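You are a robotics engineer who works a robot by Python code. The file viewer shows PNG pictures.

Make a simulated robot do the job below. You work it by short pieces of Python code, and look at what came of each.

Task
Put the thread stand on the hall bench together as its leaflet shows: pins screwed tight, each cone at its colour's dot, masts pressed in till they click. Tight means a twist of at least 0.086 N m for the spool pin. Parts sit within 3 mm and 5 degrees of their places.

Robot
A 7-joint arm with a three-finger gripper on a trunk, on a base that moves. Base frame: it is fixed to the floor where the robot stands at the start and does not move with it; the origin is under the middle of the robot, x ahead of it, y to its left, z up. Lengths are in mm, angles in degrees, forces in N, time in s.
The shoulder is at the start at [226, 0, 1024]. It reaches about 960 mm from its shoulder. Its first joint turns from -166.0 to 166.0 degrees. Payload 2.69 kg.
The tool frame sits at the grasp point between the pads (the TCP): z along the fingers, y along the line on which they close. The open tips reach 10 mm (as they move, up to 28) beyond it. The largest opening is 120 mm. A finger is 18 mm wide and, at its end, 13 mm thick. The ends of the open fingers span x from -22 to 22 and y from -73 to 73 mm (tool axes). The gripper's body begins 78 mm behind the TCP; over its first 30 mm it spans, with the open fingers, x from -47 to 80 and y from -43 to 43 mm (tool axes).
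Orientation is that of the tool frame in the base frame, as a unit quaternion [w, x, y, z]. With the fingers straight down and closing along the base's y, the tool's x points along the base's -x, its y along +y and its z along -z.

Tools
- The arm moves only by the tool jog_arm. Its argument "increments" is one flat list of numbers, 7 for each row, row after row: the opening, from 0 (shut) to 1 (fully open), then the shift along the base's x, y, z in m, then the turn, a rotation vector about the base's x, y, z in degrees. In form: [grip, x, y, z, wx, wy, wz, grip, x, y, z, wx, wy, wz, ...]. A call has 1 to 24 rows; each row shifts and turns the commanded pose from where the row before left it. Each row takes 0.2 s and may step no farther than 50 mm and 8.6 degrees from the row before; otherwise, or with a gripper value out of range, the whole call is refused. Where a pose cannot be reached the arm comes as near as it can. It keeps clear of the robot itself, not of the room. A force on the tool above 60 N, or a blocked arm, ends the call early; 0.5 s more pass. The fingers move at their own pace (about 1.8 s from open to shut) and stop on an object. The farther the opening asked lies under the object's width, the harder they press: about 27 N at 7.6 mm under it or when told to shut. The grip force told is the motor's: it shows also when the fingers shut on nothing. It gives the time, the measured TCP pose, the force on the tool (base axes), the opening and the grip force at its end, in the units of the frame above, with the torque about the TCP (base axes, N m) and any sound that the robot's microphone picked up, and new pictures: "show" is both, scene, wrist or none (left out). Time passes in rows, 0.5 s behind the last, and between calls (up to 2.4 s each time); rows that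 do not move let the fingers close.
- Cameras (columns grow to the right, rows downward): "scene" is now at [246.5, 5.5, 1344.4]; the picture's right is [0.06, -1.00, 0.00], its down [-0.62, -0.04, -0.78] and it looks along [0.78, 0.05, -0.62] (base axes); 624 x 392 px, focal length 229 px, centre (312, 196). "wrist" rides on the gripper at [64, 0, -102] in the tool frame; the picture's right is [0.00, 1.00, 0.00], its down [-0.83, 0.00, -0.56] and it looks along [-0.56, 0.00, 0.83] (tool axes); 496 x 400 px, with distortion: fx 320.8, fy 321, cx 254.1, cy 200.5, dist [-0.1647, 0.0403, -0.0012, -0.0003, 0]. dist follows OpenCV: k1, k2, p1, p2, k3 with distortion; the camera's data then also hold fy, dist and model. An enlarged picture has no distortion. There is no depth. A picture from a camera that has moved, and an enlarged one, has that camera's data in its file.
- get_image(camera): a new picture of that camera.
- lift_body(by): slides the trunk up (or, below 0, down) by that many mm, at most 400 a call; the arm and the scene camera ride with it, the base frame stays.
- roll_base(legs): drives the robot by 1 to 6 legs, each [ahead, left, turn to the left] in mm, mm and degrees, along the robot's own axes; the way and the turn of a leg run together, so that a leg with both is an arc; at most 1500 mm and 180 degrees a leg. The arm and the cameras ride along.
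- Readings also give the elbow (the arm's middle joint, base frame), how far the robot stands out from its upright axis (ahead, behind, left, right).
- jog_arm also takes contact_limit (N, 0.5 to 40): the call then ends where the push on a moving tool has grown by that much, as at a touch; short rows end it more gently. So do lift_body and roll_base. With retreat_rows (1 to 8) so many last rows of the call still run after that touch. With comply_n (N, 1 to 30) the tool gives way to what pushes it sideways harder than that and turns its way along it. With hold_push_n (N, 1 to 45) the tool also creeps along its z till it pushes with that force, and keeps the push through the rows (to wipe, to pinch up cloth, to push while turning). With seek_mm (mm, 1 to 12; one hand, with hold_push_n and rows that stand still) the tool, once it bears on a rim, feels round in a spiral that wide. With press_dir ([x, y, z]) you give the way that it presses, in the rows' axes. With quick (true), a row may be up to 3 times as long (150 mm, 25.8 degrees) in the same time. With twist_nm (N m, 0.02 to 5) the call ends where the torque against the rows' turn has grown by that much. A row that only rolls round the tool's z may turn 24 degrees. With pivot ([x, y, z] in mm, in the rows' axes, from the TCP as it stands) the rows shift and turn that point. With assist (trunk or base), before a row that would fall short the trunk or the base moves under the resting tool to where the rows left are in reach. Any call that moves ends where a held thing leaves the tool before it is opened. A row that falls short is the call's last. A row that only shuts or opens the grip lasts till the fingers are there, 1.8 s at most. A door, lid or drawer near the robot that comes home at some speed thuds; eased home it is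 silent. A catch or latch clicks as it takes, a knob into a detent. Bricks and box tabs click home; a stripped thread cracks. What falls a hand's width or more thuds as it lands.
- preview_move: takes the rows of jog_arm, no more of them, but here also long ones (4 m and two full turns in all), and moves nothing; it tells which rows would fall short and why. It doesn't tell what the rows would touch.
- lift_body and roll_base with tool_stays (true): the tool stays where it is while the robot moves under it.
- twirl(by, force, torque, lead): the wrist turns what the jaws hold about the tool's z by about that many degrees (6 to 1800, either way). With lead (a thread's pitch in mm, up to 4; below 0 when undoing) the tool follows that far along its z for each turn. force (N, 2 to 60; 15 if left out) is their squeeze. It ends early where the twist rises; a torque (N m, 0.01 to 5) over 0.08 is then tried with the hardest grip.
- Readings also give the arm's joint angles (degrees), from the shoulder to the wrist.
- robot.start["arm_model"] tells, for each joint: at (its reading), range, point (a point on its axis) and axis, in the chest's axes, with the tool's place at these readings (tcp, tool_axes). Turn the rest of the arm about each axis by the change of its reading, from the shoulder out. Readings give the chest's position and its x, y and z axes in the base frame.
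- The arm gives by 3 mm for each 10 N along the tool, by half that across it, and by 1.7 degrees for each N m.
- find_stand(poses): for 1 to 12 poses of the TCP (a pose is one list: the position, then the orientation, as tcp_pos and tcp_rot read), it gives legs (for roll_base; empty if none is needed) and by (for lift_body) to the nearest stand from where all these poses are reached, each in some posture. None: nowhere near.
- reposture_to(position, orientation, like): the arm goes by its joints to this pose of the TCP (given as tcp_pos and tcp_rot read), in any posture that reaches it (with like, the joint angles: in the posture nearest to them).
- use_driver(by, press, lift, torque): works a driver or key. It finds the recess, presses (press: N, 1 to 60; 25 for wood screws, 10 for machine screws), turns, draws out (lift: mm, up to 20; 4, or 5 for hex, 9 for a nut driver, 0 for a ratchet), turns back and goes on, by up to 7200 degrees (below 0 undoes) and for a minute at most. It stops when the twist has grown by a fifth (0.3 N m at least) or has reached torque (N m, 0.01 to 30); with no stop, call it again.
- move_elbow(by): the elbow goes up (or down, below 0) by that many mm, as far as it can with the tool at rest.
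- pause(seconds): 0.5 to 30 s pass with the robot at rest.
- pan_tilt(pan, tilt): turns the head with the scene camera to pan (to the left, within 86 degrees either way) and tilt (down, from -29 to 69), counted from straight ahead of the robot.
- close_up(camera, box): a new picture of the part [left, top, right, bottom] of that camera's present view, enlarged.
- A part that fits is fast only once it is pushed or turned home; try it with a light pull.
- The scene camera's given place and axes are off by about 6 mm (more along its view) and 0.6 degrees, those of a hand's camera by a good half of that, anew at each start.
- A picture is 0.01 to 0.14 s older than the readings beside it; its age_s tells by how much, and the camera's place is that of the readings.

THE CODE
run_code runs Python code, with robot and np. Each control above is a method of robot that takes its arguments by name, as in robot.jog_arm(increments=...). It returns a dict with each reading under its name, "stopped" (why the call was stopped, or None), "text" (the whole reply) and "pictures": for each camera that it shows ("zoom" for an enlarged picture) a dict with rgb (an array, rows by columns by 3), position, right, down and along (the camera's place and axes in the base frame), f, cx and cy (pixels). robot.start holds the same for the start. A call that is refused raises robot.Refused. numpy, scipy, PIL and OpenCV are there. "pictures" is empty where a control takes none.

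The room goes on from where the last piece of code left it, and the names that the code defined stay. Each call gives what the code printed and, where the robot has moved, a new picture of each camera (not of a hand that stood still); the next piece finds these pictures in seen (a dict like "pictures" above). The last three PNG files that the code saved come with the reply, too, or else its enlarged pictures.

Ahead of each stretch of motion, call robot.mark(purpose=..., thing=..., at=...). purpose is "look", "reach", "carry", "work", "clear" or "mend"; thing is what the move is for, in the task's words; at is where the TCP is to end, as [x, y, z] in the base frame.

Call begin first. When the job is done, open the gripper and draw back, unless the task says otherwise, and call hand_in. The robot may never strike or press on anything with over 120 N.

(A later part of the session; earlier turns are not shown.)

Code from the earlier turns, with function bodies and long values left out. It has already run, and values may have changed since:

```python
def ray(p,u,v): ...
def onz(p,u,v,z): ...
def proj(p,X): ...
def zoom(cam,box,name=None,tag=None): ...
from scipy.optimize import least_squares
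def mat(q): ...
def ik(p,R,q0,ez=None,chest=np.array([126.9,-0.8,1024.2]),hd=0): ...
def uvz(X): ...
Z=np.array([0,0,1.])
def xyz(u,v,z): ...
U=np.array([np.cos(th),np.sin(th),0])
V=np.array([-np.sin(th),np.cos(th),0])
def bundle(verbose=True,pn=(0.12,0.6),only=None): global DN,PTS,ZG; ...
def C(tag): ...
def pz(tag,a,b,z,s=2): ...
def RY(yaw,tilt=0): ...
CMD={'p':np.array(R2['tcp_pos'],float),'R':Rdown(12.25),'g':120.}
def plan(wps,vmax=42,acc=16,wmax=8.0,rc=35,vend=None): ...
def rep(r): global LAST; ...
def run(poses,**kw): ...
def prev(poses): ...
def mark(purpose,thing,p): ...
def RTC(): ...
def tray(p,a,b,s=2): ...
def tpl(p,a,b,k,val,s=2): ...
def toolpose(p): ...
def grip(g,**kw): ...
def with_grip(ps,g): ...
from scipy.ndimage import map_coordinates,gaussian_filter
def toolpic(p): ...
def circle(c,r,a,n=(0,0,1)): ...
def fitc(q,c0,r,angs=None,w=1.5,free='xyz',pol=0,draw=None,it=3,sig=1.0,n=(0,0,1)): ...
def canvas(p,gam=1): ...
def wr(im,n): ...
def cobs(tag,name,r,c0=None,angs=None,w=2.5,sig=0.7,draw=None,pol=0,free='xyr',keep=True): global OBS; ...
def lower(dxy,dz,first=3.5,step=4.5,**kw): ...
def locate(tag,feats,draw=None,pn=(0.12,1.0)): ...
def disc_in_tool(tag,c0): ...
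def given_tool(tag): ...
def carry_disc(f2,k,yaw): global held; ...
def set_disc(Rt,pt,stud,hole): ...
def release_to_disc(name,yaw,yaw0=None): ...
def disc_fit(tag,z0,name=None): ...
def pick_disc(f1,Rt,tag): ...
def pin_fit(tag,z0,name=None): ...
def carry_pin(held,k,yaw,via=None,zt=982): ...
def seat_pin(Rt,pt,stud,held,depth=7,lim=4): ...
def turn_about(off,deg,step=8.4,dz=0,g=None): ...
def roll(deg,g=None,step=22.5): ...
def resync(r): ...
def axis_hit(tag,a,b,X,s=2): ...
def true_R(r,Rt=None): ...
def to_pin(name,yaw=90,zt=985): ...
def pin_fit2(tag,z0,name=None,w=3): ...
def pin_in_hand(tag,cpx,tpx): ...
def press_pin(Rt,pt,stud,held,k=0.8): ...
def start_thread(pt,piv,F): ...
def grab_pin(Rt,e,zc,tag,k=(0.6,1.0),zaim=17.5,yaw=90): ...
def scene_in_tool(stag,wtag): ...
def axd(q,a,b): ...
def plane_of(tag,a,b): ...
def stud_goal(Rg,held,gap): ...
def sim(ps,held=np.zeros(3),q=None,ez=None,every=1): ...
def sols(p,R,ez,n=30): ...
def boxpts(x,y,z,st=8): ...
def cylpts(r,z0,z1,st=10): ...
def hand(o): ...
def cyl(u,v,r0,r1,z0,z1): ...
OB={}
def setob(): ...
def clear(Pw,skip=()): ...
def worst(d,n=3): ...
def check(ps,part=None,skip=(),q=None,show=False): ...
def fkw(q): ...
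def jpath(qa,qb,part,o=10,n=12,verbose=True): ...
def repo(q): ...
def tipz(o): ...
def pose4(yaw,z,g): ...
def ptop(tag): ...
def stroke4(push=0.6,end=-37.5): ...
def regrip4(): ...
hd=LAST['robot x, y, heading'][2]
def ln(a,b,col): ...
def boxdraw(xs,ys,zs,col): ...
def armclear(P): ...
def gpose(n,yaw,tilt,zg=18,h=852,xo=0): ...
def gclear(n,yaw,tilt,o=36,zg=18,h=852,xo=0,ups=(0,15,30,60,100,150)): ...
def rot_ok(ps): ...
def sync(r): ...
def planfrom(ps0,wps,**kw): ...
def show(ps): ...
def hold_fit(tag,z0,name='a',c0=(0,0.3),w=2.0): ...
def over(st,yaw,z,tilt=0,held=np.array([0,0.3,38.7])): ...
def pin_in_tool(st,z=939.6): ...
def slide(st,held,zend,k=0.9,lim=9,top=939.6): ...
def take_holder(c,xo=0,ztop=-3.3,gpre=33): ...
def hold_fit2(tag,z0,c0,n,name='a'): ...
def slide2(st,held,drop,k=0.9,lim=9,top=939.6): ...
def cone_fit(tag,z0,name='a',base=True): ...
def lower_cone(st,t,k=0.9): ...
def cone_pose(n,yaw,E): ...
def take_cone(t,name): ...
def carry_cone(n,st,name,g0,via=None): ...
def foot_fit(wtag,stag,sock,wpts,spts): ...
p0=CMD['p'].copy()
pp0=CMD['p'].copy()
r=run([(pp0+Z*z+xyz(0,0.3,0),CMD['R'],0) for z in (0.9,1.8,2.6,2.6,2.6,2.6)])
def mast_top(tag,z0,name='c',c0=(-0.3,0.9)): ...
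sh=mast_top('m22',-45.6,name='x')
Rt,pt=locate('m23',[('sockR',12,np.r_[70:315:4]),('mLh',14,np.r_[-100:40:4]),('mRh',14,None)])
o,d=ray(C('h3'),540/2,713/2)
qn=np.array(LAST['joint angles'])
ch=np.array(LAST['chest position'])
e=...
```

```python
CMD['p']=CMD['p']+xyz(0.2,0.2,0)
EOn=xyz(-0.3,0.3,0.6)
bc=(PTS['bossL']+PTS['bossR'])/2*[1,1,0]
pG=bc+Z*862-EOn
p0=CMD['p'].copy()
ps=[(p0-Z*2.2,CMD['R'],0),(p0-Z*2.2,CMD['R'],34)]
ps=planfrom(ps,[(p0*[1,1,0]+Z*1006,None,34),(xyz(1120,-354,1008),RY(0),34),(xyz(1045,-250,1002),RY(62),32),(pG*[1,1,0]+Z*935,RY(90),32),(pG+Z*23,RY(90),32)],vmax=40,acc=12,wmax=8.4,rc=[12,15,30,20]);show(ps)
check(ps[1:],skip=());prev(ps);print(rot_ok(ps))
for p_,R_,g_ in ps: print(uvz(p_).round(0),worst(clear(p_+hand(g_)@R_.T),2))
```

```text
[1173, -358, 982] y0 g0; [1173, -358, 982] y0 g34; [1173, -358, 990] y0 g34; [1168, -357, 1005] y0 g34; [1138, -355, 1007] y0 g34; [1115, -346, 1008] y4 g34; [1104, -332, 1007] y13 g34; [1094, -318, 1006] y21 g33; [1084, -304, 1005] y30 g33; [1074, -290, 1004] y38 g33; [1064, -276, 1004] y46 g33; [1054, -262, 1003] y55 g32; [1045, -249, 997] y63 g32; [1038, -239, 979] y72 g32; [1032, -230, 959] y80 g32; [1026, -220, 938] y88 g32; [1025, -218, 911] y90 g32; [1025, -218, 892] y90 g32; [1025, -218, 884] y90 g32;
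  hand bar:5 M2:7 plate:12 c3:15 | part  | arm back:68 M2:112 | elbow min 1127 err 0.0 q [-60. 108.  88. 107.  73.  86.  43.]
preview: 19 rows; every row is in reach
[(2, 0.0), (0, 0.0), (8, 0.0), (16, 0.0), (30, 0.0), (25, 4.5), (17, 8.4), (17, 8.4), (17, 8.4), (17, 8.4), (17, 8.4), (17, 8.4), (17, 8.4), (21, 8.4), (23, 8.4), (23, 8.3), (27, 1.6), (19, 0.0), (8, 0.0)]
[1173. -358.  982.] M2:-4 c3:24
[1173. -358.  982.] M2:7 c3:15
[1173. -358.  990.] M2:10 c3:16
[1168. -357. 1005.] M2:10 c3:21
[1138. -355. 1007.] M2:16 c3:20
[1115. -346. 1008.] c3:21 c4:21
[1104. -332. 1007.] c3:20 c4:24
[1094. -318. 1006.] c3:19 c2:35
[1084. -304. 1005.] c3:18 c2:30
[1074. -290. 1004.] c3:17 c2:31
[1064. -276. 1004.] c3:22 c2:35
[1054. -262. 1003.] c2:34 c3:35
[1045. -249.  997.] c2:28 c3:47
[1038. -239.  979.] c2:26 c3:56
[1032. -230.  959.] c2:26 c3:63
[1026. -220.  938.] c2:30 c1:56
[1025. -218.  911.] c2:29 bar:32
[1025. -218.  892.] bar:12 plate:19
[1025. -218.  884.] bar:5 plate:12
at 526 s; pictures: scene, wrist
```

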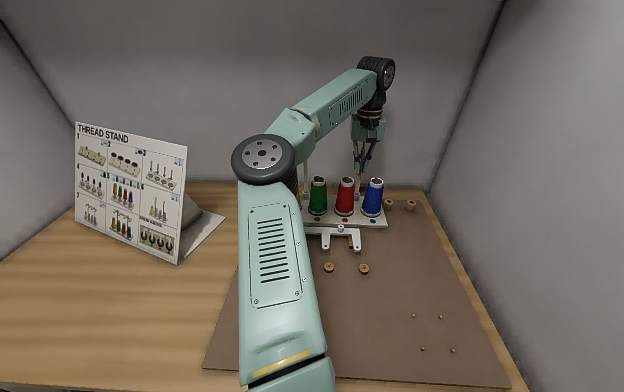

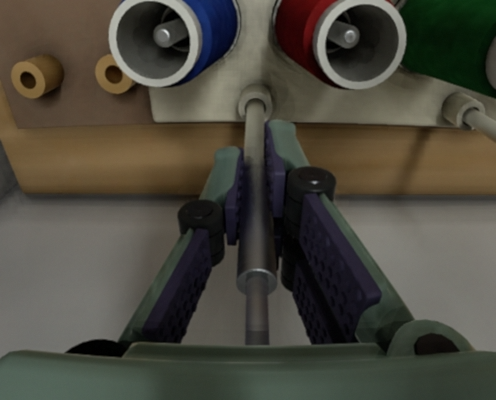

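```python
mark('clear','mast',xyz(1120,-354,1008));mark('reach','guide bar',pG)
r=run(ps)
zoom('wrist',[0,0,496,400],tag='b1');wr(canvas('b1',0.7),'a')
zoom('wrist',[215,270,295,335],tag='b2');wr(canvas('b2',0.8),'b')
p=zoom('scene',[250,175,380,270],tag='s18');wr(canvas('s18',0.8),'c')
```

```text
t 530.4 stop: None | uvz [1024.  -218.3  884.9] cmd [1024.5 -218.2  884.4] yaw 89.7 dR [ 0.3 -0.4 -0.3] | F [ 0.6  0.2 -0.4] M [-0.026 -0.025  0.03 ] open 32.8 ff 0.1 
   q [-60.5, 106.8, 87.5, 107.8, 73.6, 87.2, 42.6] elbow [ 753.   26. 1128.]
   >> joints allow a turn about the tool's z of: [130.0, -220.0] | stops so far: 1, the hardest at 64 N
at 530 s; pictures: scene, wrist, a.png, b.png, c.png
```

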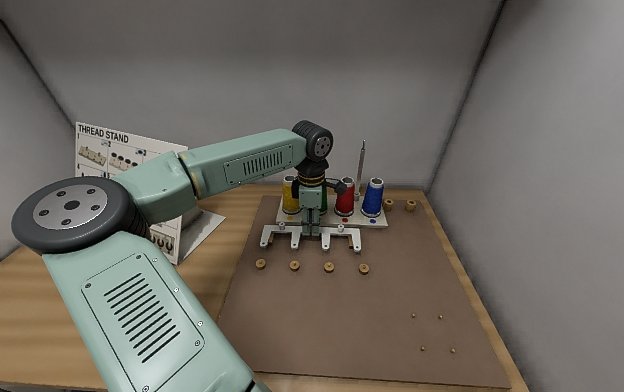

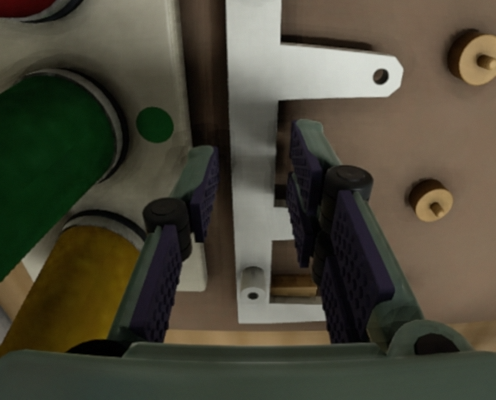

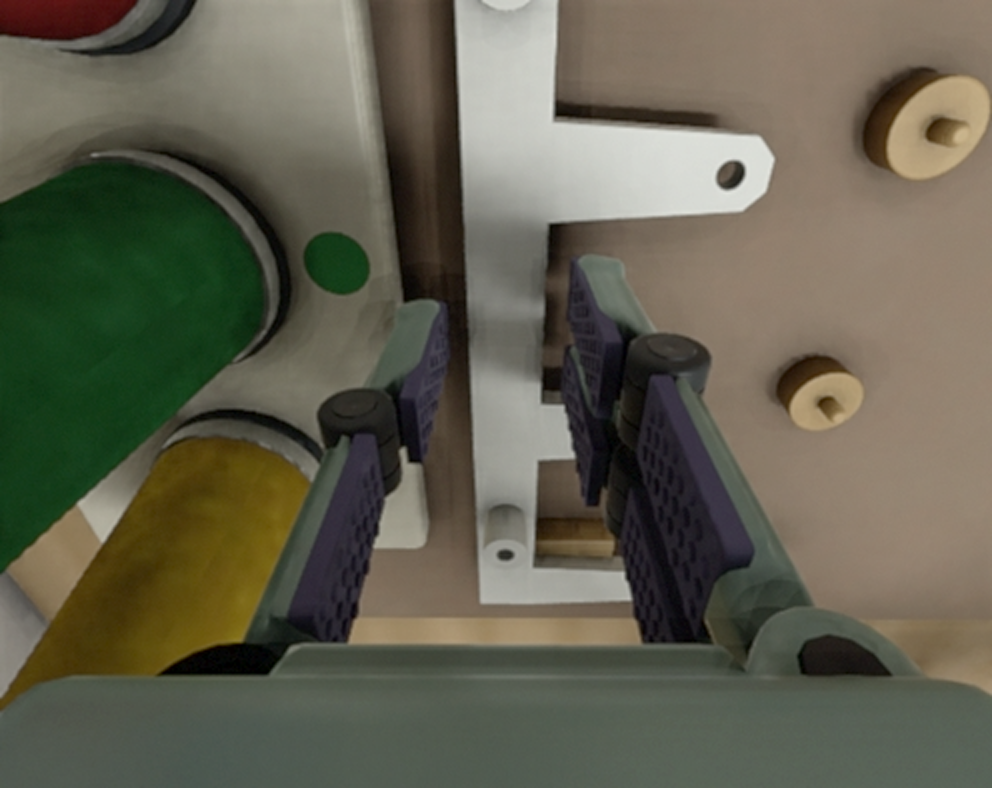

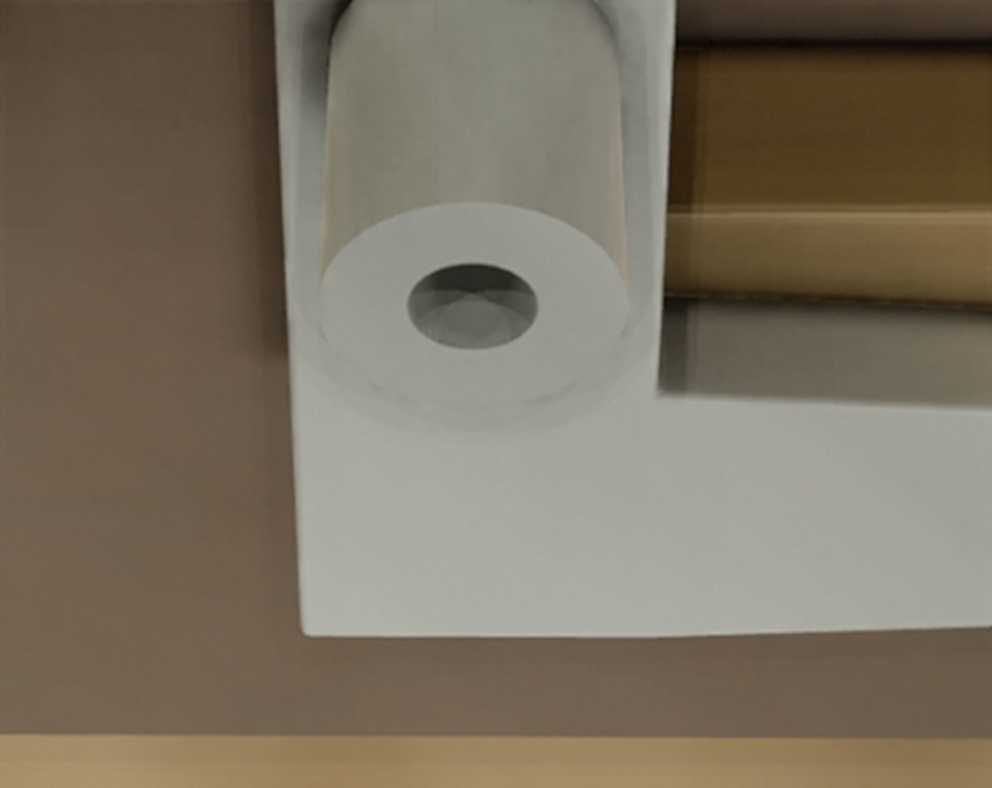

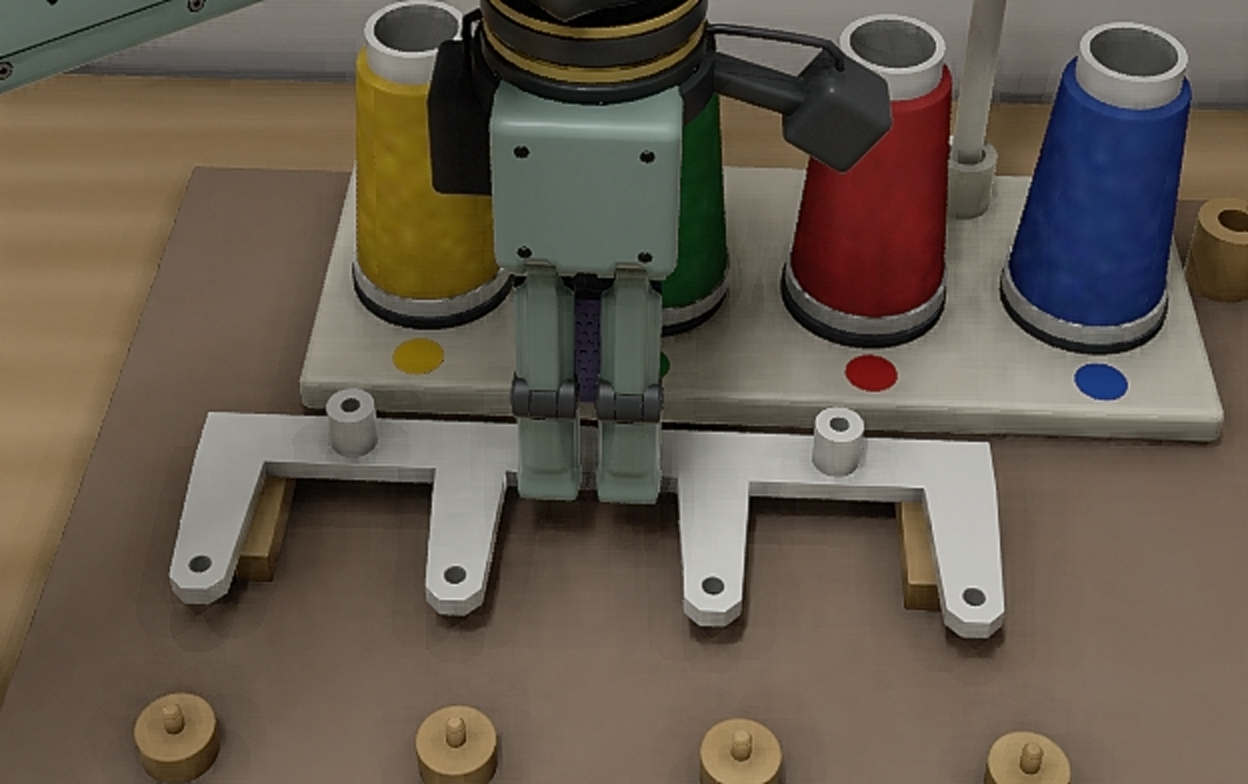

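```python
zoom('wrist',[120,0,420,330],tag='b3')
Rt,pt=locate('b3',[('dotG',9.2,None),('eye3',3.4,None),('bossL',3.4,None)])
im=canvas('b2',0.8);print(fitc(toolpic('b2'),Rt.T@(PTS['bossL']-pt),3.4,w=1,free='xyr',draw=im),fitc(toolpic('b2'),Rt.T@(PTS['bossL']-pt),8,np.r_[-80:80:4],w=1,free='xyr',draw=im));wr(im,'b')
zt=pt[2]-851.1
def rail(tag,zt,xs=np.r_[-100:-60:4,-25:28:4,58:66:3]):
    q=toolpic(tag);g=gaussian_filter(np.asarray(q['rgb'],float).mean(2),0.8);out=[]
    for s in (-1,1):
        P=[]
        for x in xs:
            ys=np.linspace(8.5,13.5,81)*s;px=proj(q,np.array([[x,y,zt] for y in ys]))
            if px.min()<2 or px[:,1].max()>g.shape[0]-2: continue
            v=map_coordinates(g,[px[:,1]-.5,px[:,0]-.5],order=1);gr=-gaussian_filter(np.gradient(v),1.5);i=gr.argmax()
            if gr[i]>1.0 and 0<i<80: P.append((x,ys[i]))
        P=np.array(P);s_=least_squares(lambda a:a[0]+a[1]*P[:,0]-P[:,1],[11*s,0],loss='cauchy',f_scale=0.1);out.append(s_.x);print('  edge',s,s_.x[0].round(2),'slope deg %.2f'%np.degrees(s_.x[1]),len(P),np.median(abs(s_.fun)).round(2))
    return (out[0]+out[1])/2
print(rail('b3',zt));print('bosses',Rt.T@(PTS['bossL']-pt),Rt.T@(PTS['bossR']-pt))
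```

```text
locate dn [-0.11  0.05 -0.06 -0.35 -0.19  0.74] res [ 0.22  0.19 -0.02 -0.24 -0.21  0.05] r [(9.2, 0.07), (3.37, 0.08), (2.66, 0.1)]
  tool [1023.63 -217.91  884.61] -cmd [-0.88  0.3   0.21] yaw 89.96 [ 0.51 -0.13 -0.04]
(array([-81.881,  -0.313,  16.979]), np.float64(3.3116465851071477), 0.014780479749680442, 72) (array([-81.868,  -0.327,  16.979]), np.float64(7.931170887189262), 0.014899833620707792, 40)
  edge -1 -11.2 slope deg -0.00 27 0.08
  edge 1 10.8 slope deg -0.03 27 0.09
[-0.201 -0.   ]
bosses [-81.813  -0.518  16.979] [82.081 -0.515 15.64 ]
at 530 s; pictures: b.png
```

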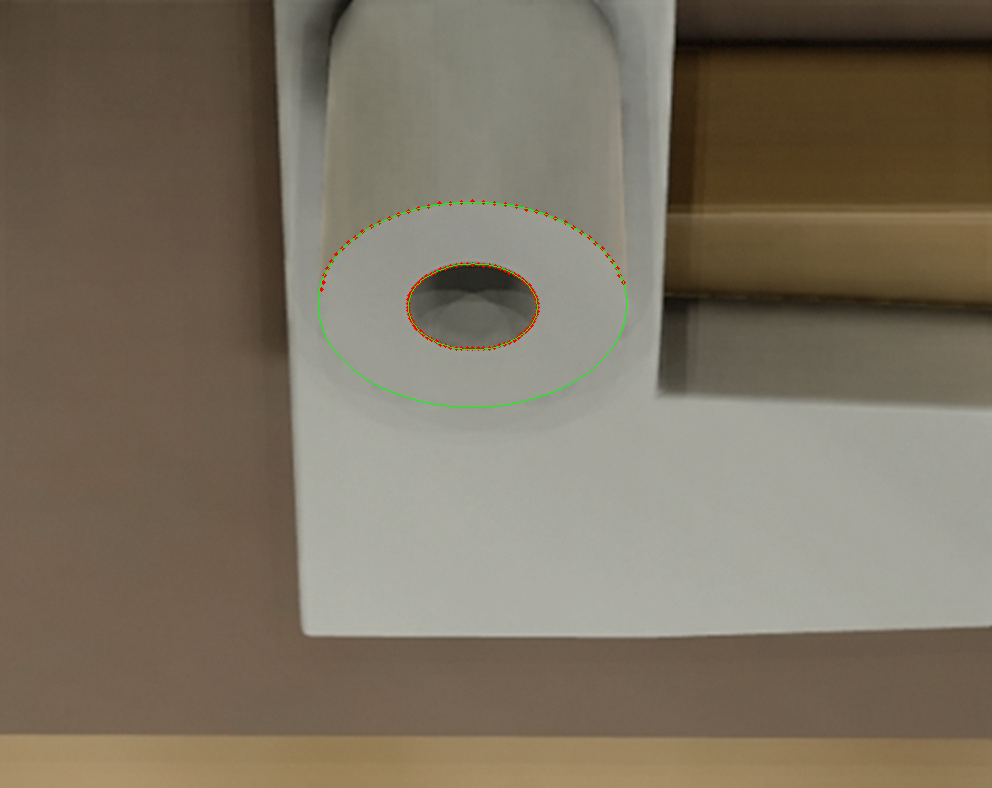

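```python
g0=CMD['p']+CMD['R']@np.array([0.1,-0.2,0])-Z*22.6
ps=plan([(g0,None,30)],vmax=9,acc=7);ps=ps+[(g0,CMD['R'],30),(g0,CMD['R'],12),(g0,CMD['R'],12)];show(ps)
r=run(ps)
assert 19<r['opening']<23.5
zoom('wrist',[120,0,420,350],tag='b4');wr(canvas('b4',0.7),'a')
zoom('wrist',[215,285,295,350],tag='b5');wr(canvas('b5',0.8),'b')
zoom('wrist',[350,40,450,120],tag='b6');wr(canvas('b6',0.8),'c')
```

```text
[1025, -218, 881] y90 g32; [1025, -218, 873] y90 g31; [1025, -218, 865] y90 g30; [1025, -218, 862] y90 g30; [1025, -218, 862] y90 g30; [1025, -218, 862] y90 g12; [1025, -218, 862] y90 g12;
t 532.4 stop: None | uvz [1025.9 -218.6  863.1] cmd [1024.7 -218.3  861.8] yaw 89.7 dR [ 0.3 -0.2 -0.3] | F [ 0.8  0.4 -1.1] M [-0.027  0.016  0.   ] open 21.5 ff 23.5 
   q [-60.2, 105.3, 89.7, 108.3, 75.7, 85.5, 42.2] elbow [ 757.   26. 1120.]
   >> mean force: [-0.19, -0.13, -0.19] | joints allow a turn about the tool's z of: [130.0, -220.0] | stops so far: 1, the hardest at 64 N
at 532 s; pictures: scene, wrist, a.png, b.png, c.png
```

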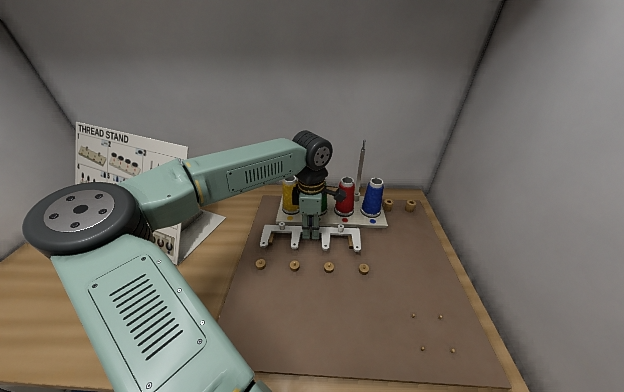

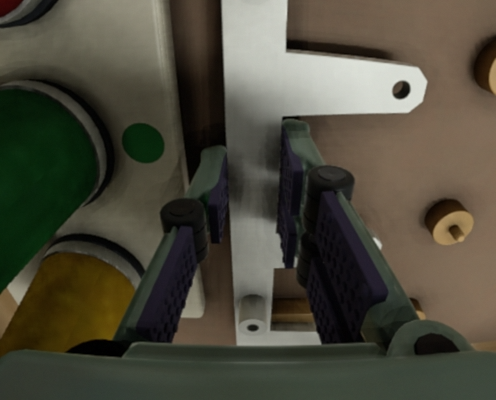

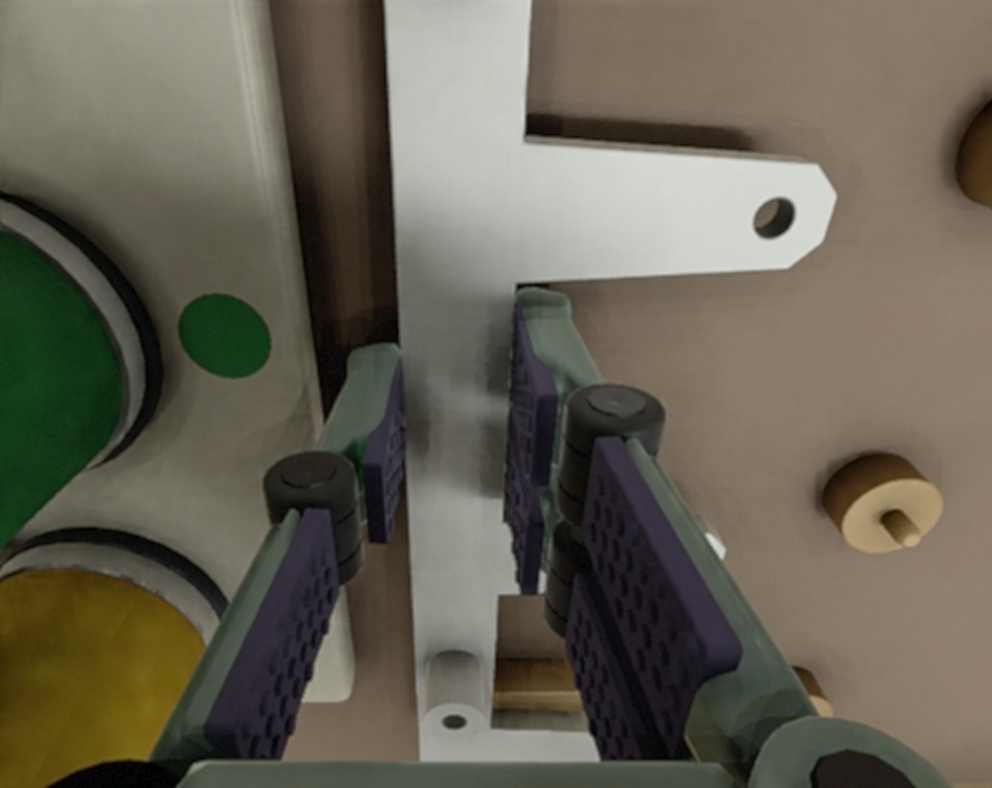

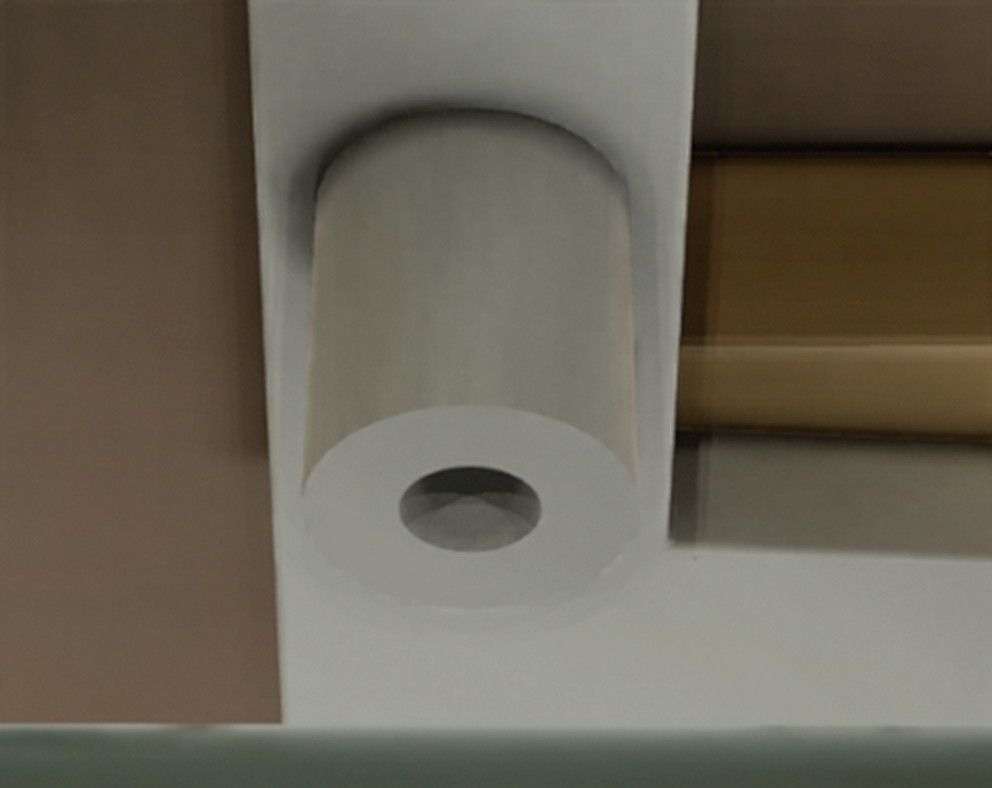

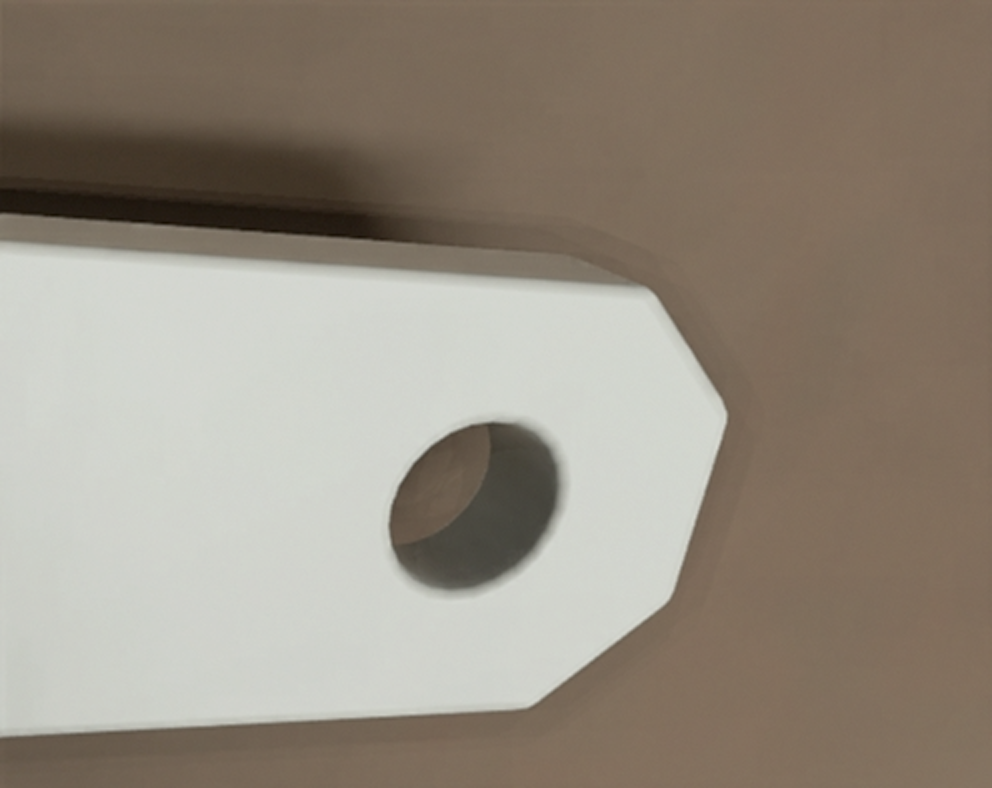

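```python
Rt,pt=locate('b4',[('dotG',9.2,None),('eye3',3.45,None),('bossL',3.0,None)])
def bar_fit(tb,te,tr,zb,ze):
    fb=fitc(toolpic(tb),[-82,-0.4,zb],3.31,w=1.5,free='xy',it=5);fo=fitc(toolpic(tb),fb[0],7.93,np.r_[-80:80:4],w=0.8,free='xyr')
    fe=fitc(toolpic(te),[41,55.5,ze],3.45,w=2,free='xy',it=5);fr=fitc(toolpic(te),fe[0],3.45,w=0.5,free='xyr')
    print('  boss',fb[0].round(2),round(fb[2],2),'outer',fo[0].round(2),round(fo[1],3),'| eye',fe[0].round(2),round(fr[1],3))
    ra=rail(tr,ze,xs=np.r_[-66:-54:3,-20:26:4,58:66:3]);print('  rail y %.2f, yaw %.2f'%(ra[0],np.degrees(ra[1])))
    return fb[0],fe[0],ra
bL0=Rt.T@(PTS['bossL']-pt);bR0=Rt.T@(PTS['bossR']-pt);e30=Rt.T@(PTS['eye3']-pt);print(bL0,bR0,e30);up0=Rt.T@Z;print('up',up0)
fb0,fe0,ra0=bar_fit('b5','b6','b4',bL0[2],e30[2])
zb=bL0[2]
BP=np.vstack([boxpts((-135,135),(-11,11),(11,20))]+[boxpts((x-12,x+12),(11,66),(11,20)) for x in (-123,-41,41,123)]+[cylpts(8,-6,11)+[x,0,0] for x in (-82,82)])
mc=(PTS['sockL']+PTS['sockR'])/2*[1,1,0]
EOn=xyz(-0.2,0.4,0.8)
hb=(bL0+bR0)/2+[0,0,24.5];print('underside centre in tool',hb)
pH=mc+Z*(1055.3+5)-RY(90)@hb-EOn
ps=planfrom([(g0+Z*z,CMD['R'],12) for z in (3,10)],[(g0+Z*105+U*4,None,None),(xyz(1115,-268,1086),None,None),(pH+Z*6,RY(90),None),(pH,RY(90),None)],vmax=32,acc=10,rc=[40,30,6]);show(ps)
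check(ps,BP,skip=('bar','bossL','bossR','mat','bench'));prev(ps)
```

```text
locate dn [ 0.04  0.09 -0.21  0.78 -0.82 -0.41] res [ 0.    0.12  0.   -0.11  0.   -0.03] r [(9.27, 0.05), (3.4, 0.06), (2.76, 0.18)]
  tool [1024.12 -217.88  862.74] -cmd [-0.59  0.43  0.94] yaw 90.07 [ 0.38 -0.16  0.07]
[-81.955  -0.279  -5.096] [81.942  0.056 -6.037] [40.959 56.019 11.181]
up [-0.006 -0.004 -1.   ]
  boss [-82.25  -0.41  -5.1 ] 0.02 outer [-82.47  -0.43  -5.1 ] 8.158 | eye [40.87 55.96 11.18] 3.559
  edge -1 -10.98 slope deg 0.11 16 0.08
  edge 1 10.97 slope deg 0.19 17 0.11
  rail y -0.01, yaw 0.15
underside centre in tool [-0.006 -0.111 18.933]
[1025, -218, 865] y90 g12; [1025, -218, 872] y90 g12; [1025, -218, 878] y90 g12; [1026, -218, 893] y90 g12; [1027, -218, 919] y90 g12; [1030, -219, 949] y90 g12; [1039, -224, 977] y90 g12; [1055, -233, 1002] y90 g12; [1072, -243, 1027] y90 g12; [1090, -253, 1051] y90 g12; [1108, -263, 1074] y90 g12; [1133, -270, 1085] y90 g12; [1157, -273, 1085] y90 g12; [1172, -275, 1084] y90 g12; [1173, -275, 1078] y90 g12;
  hand plate:10 c2:23 c1:42 M2:54 | part M1:3 M2:3 plate:24 | arm back:68 M1:107 | elbow min 1117 err 0.0 q [-25. 117.  89.  48.  70. 109.  63.]
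preview: 15 rows; every row is in reach
at 532 s; pictures: scene, wrist
```

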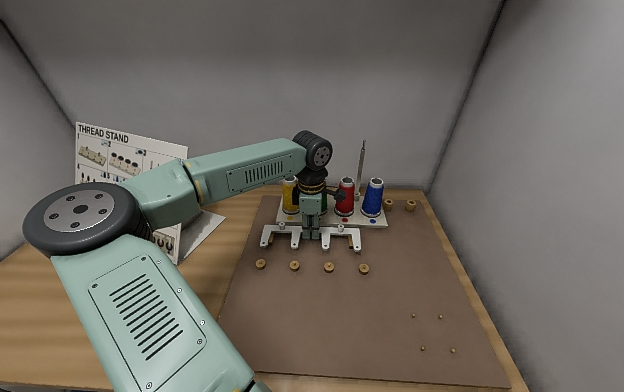

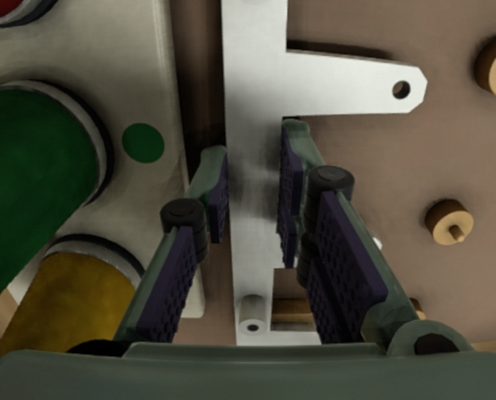

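```python
mark('carry','guide bar',pH-Z*33)
r=run(ps)
zoom('wrist',[120,0,420,350],tag='b7')
zoom('wrist',[215,285,295,350],tag='b8')
zoom('wrist',[350,40,450,120],tag='b9')
fb,fe,ra=bar_fit('b8','b9','b7',bL0[2],e30[2])
zoom('wrist',[0,0,496,400],tag='b10');wr(canvas('b10',0.7),'a')
p=zoom('scene',[275,100,395,175],tag='s19');wr(canvas('s19',0.8),'c');wr(canvas('b8',0.8),'b')
```

```text
t 535.8 stop: None | uvz [1172.  -274.2 1078.8] cmd [1172.9 -274.6 1078.4] yaw 89.7 dR [ 0.3 -0.2 -0.3] | F [-0.6 -0.1 -0.9] M [-0.002 -0.01  -0.01 ] open 21.5 ff 23.9 
   q [-25.9, 117.3, 88.6, 49.0, 69.9, 108.4, 63.2] elbow [ 856. -149. 1186.]
   >> joints allow a turn about the tool's z of: [110.0, -230.0] | stops so far: 1, the hardest at 64 N
  boss [-82.26  -0.43  -5.1 ] 0.02 outer [-82.32  -0.43  -5.1 ] 8.035 | eye [40.87 55.93 11.18] 3.591
  edge -1 -10.93 slope deg 0.19 11 0.22
  edge 1 10.76 slope deg 0.44 7 0.04
  rail y -0.08, yaw 0.31
at 536 s; pictures: scene, wrist, a.png, c.png, b.png
```

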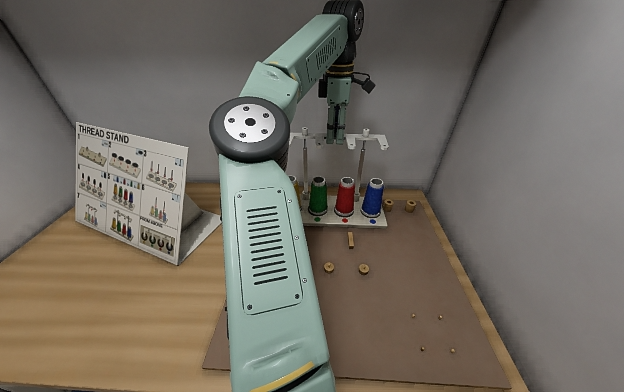

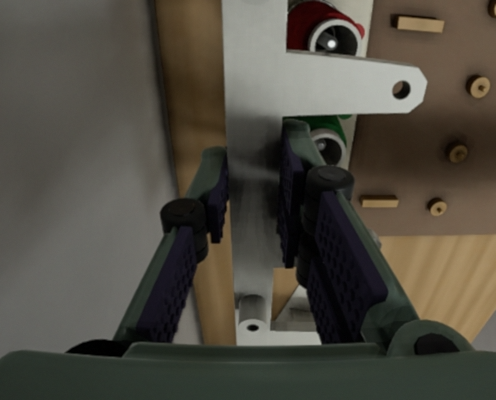

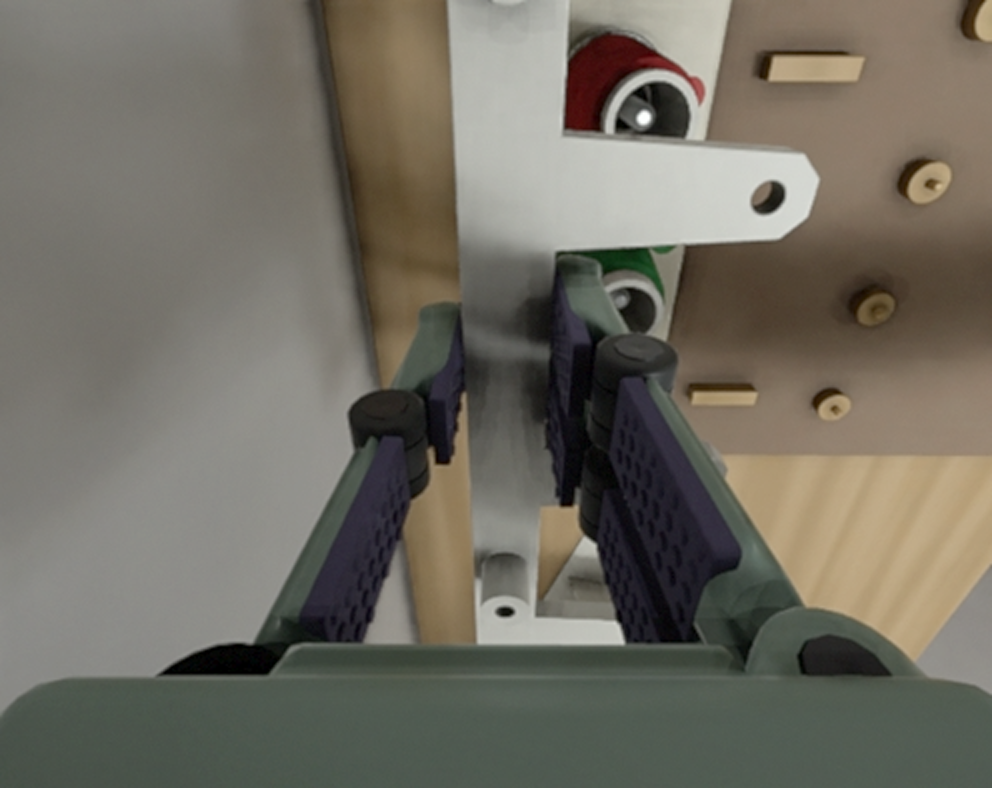

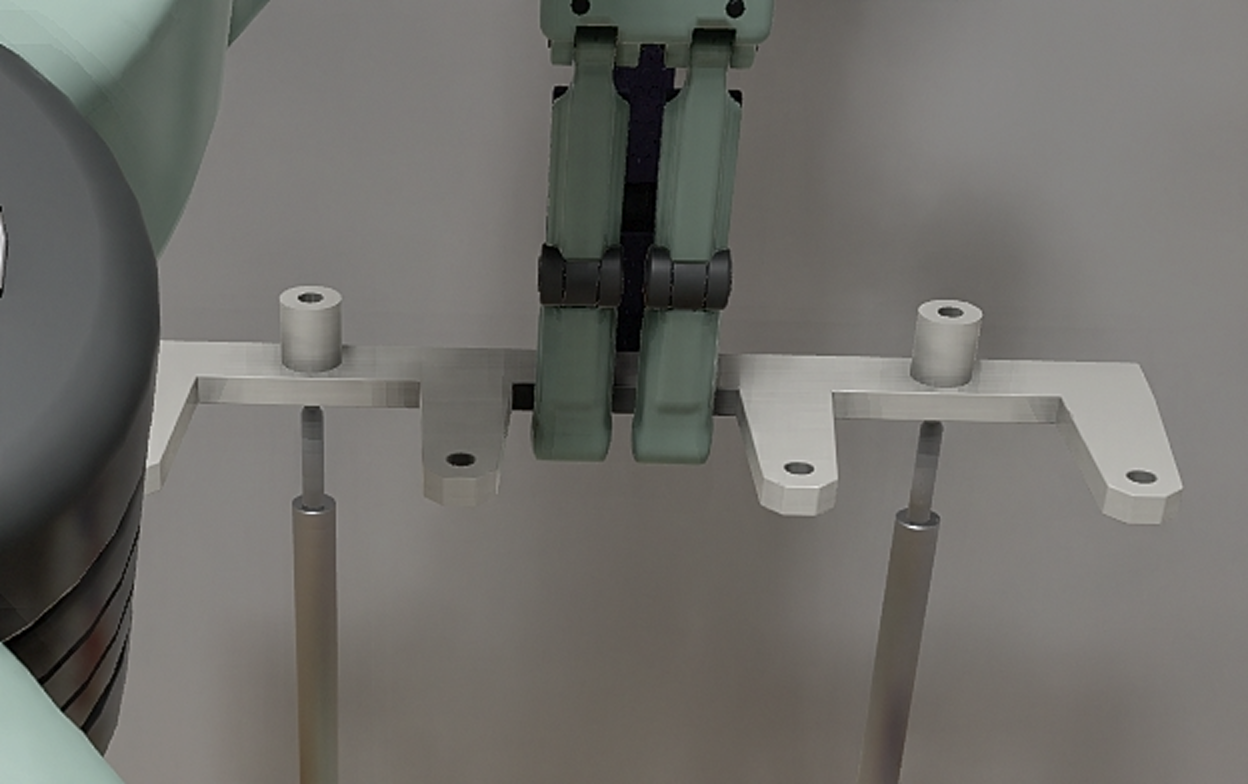

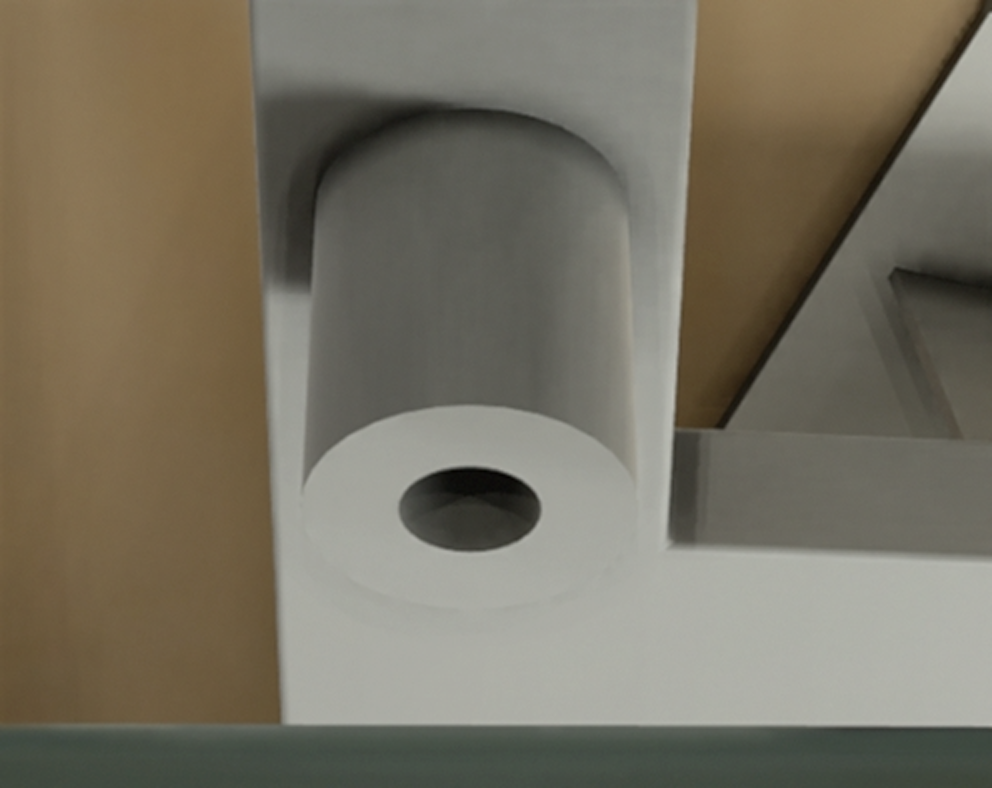

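```python
zoom('wrist',[295,10,375,75],tag='b11');zoom('wrist',[285,120,365,185],tag='b12');zoom('wrist',[400,65,496,225],tag='b13')
zoom('scene',[295,122,315,155],tag='s20');zoom('scene',[354,124,376,157],tag='s21')
wr(np.hstack([canvas('b11',0.7),canvas('b12',0.7)]),'a');wr(canvas('b13',0.7),'b');wr(np.hstack([canvas('s20',0.8)[:,300:950],canvas('s21',0.8)[:,300:950]]),'c')
for t_,n in (('b11','p3t'),('b13','peg1'),('b13','peg2'),('b13','peg3')): print(n,proj(C(t_),PTS[n])*2)
print('p2t',proj(C('b12'),PTS['st2']*[1,1,0]+Z*939.6)*2)
```

```text
p3t [461.626 419.136]
peg1 [540.555 723.175]
peg2 [652.953 463.285]
peg3 [800.162 126.906]
p2t [453.602 318.511]
at 536 s; pictures: a.png, b.png, c.png
```

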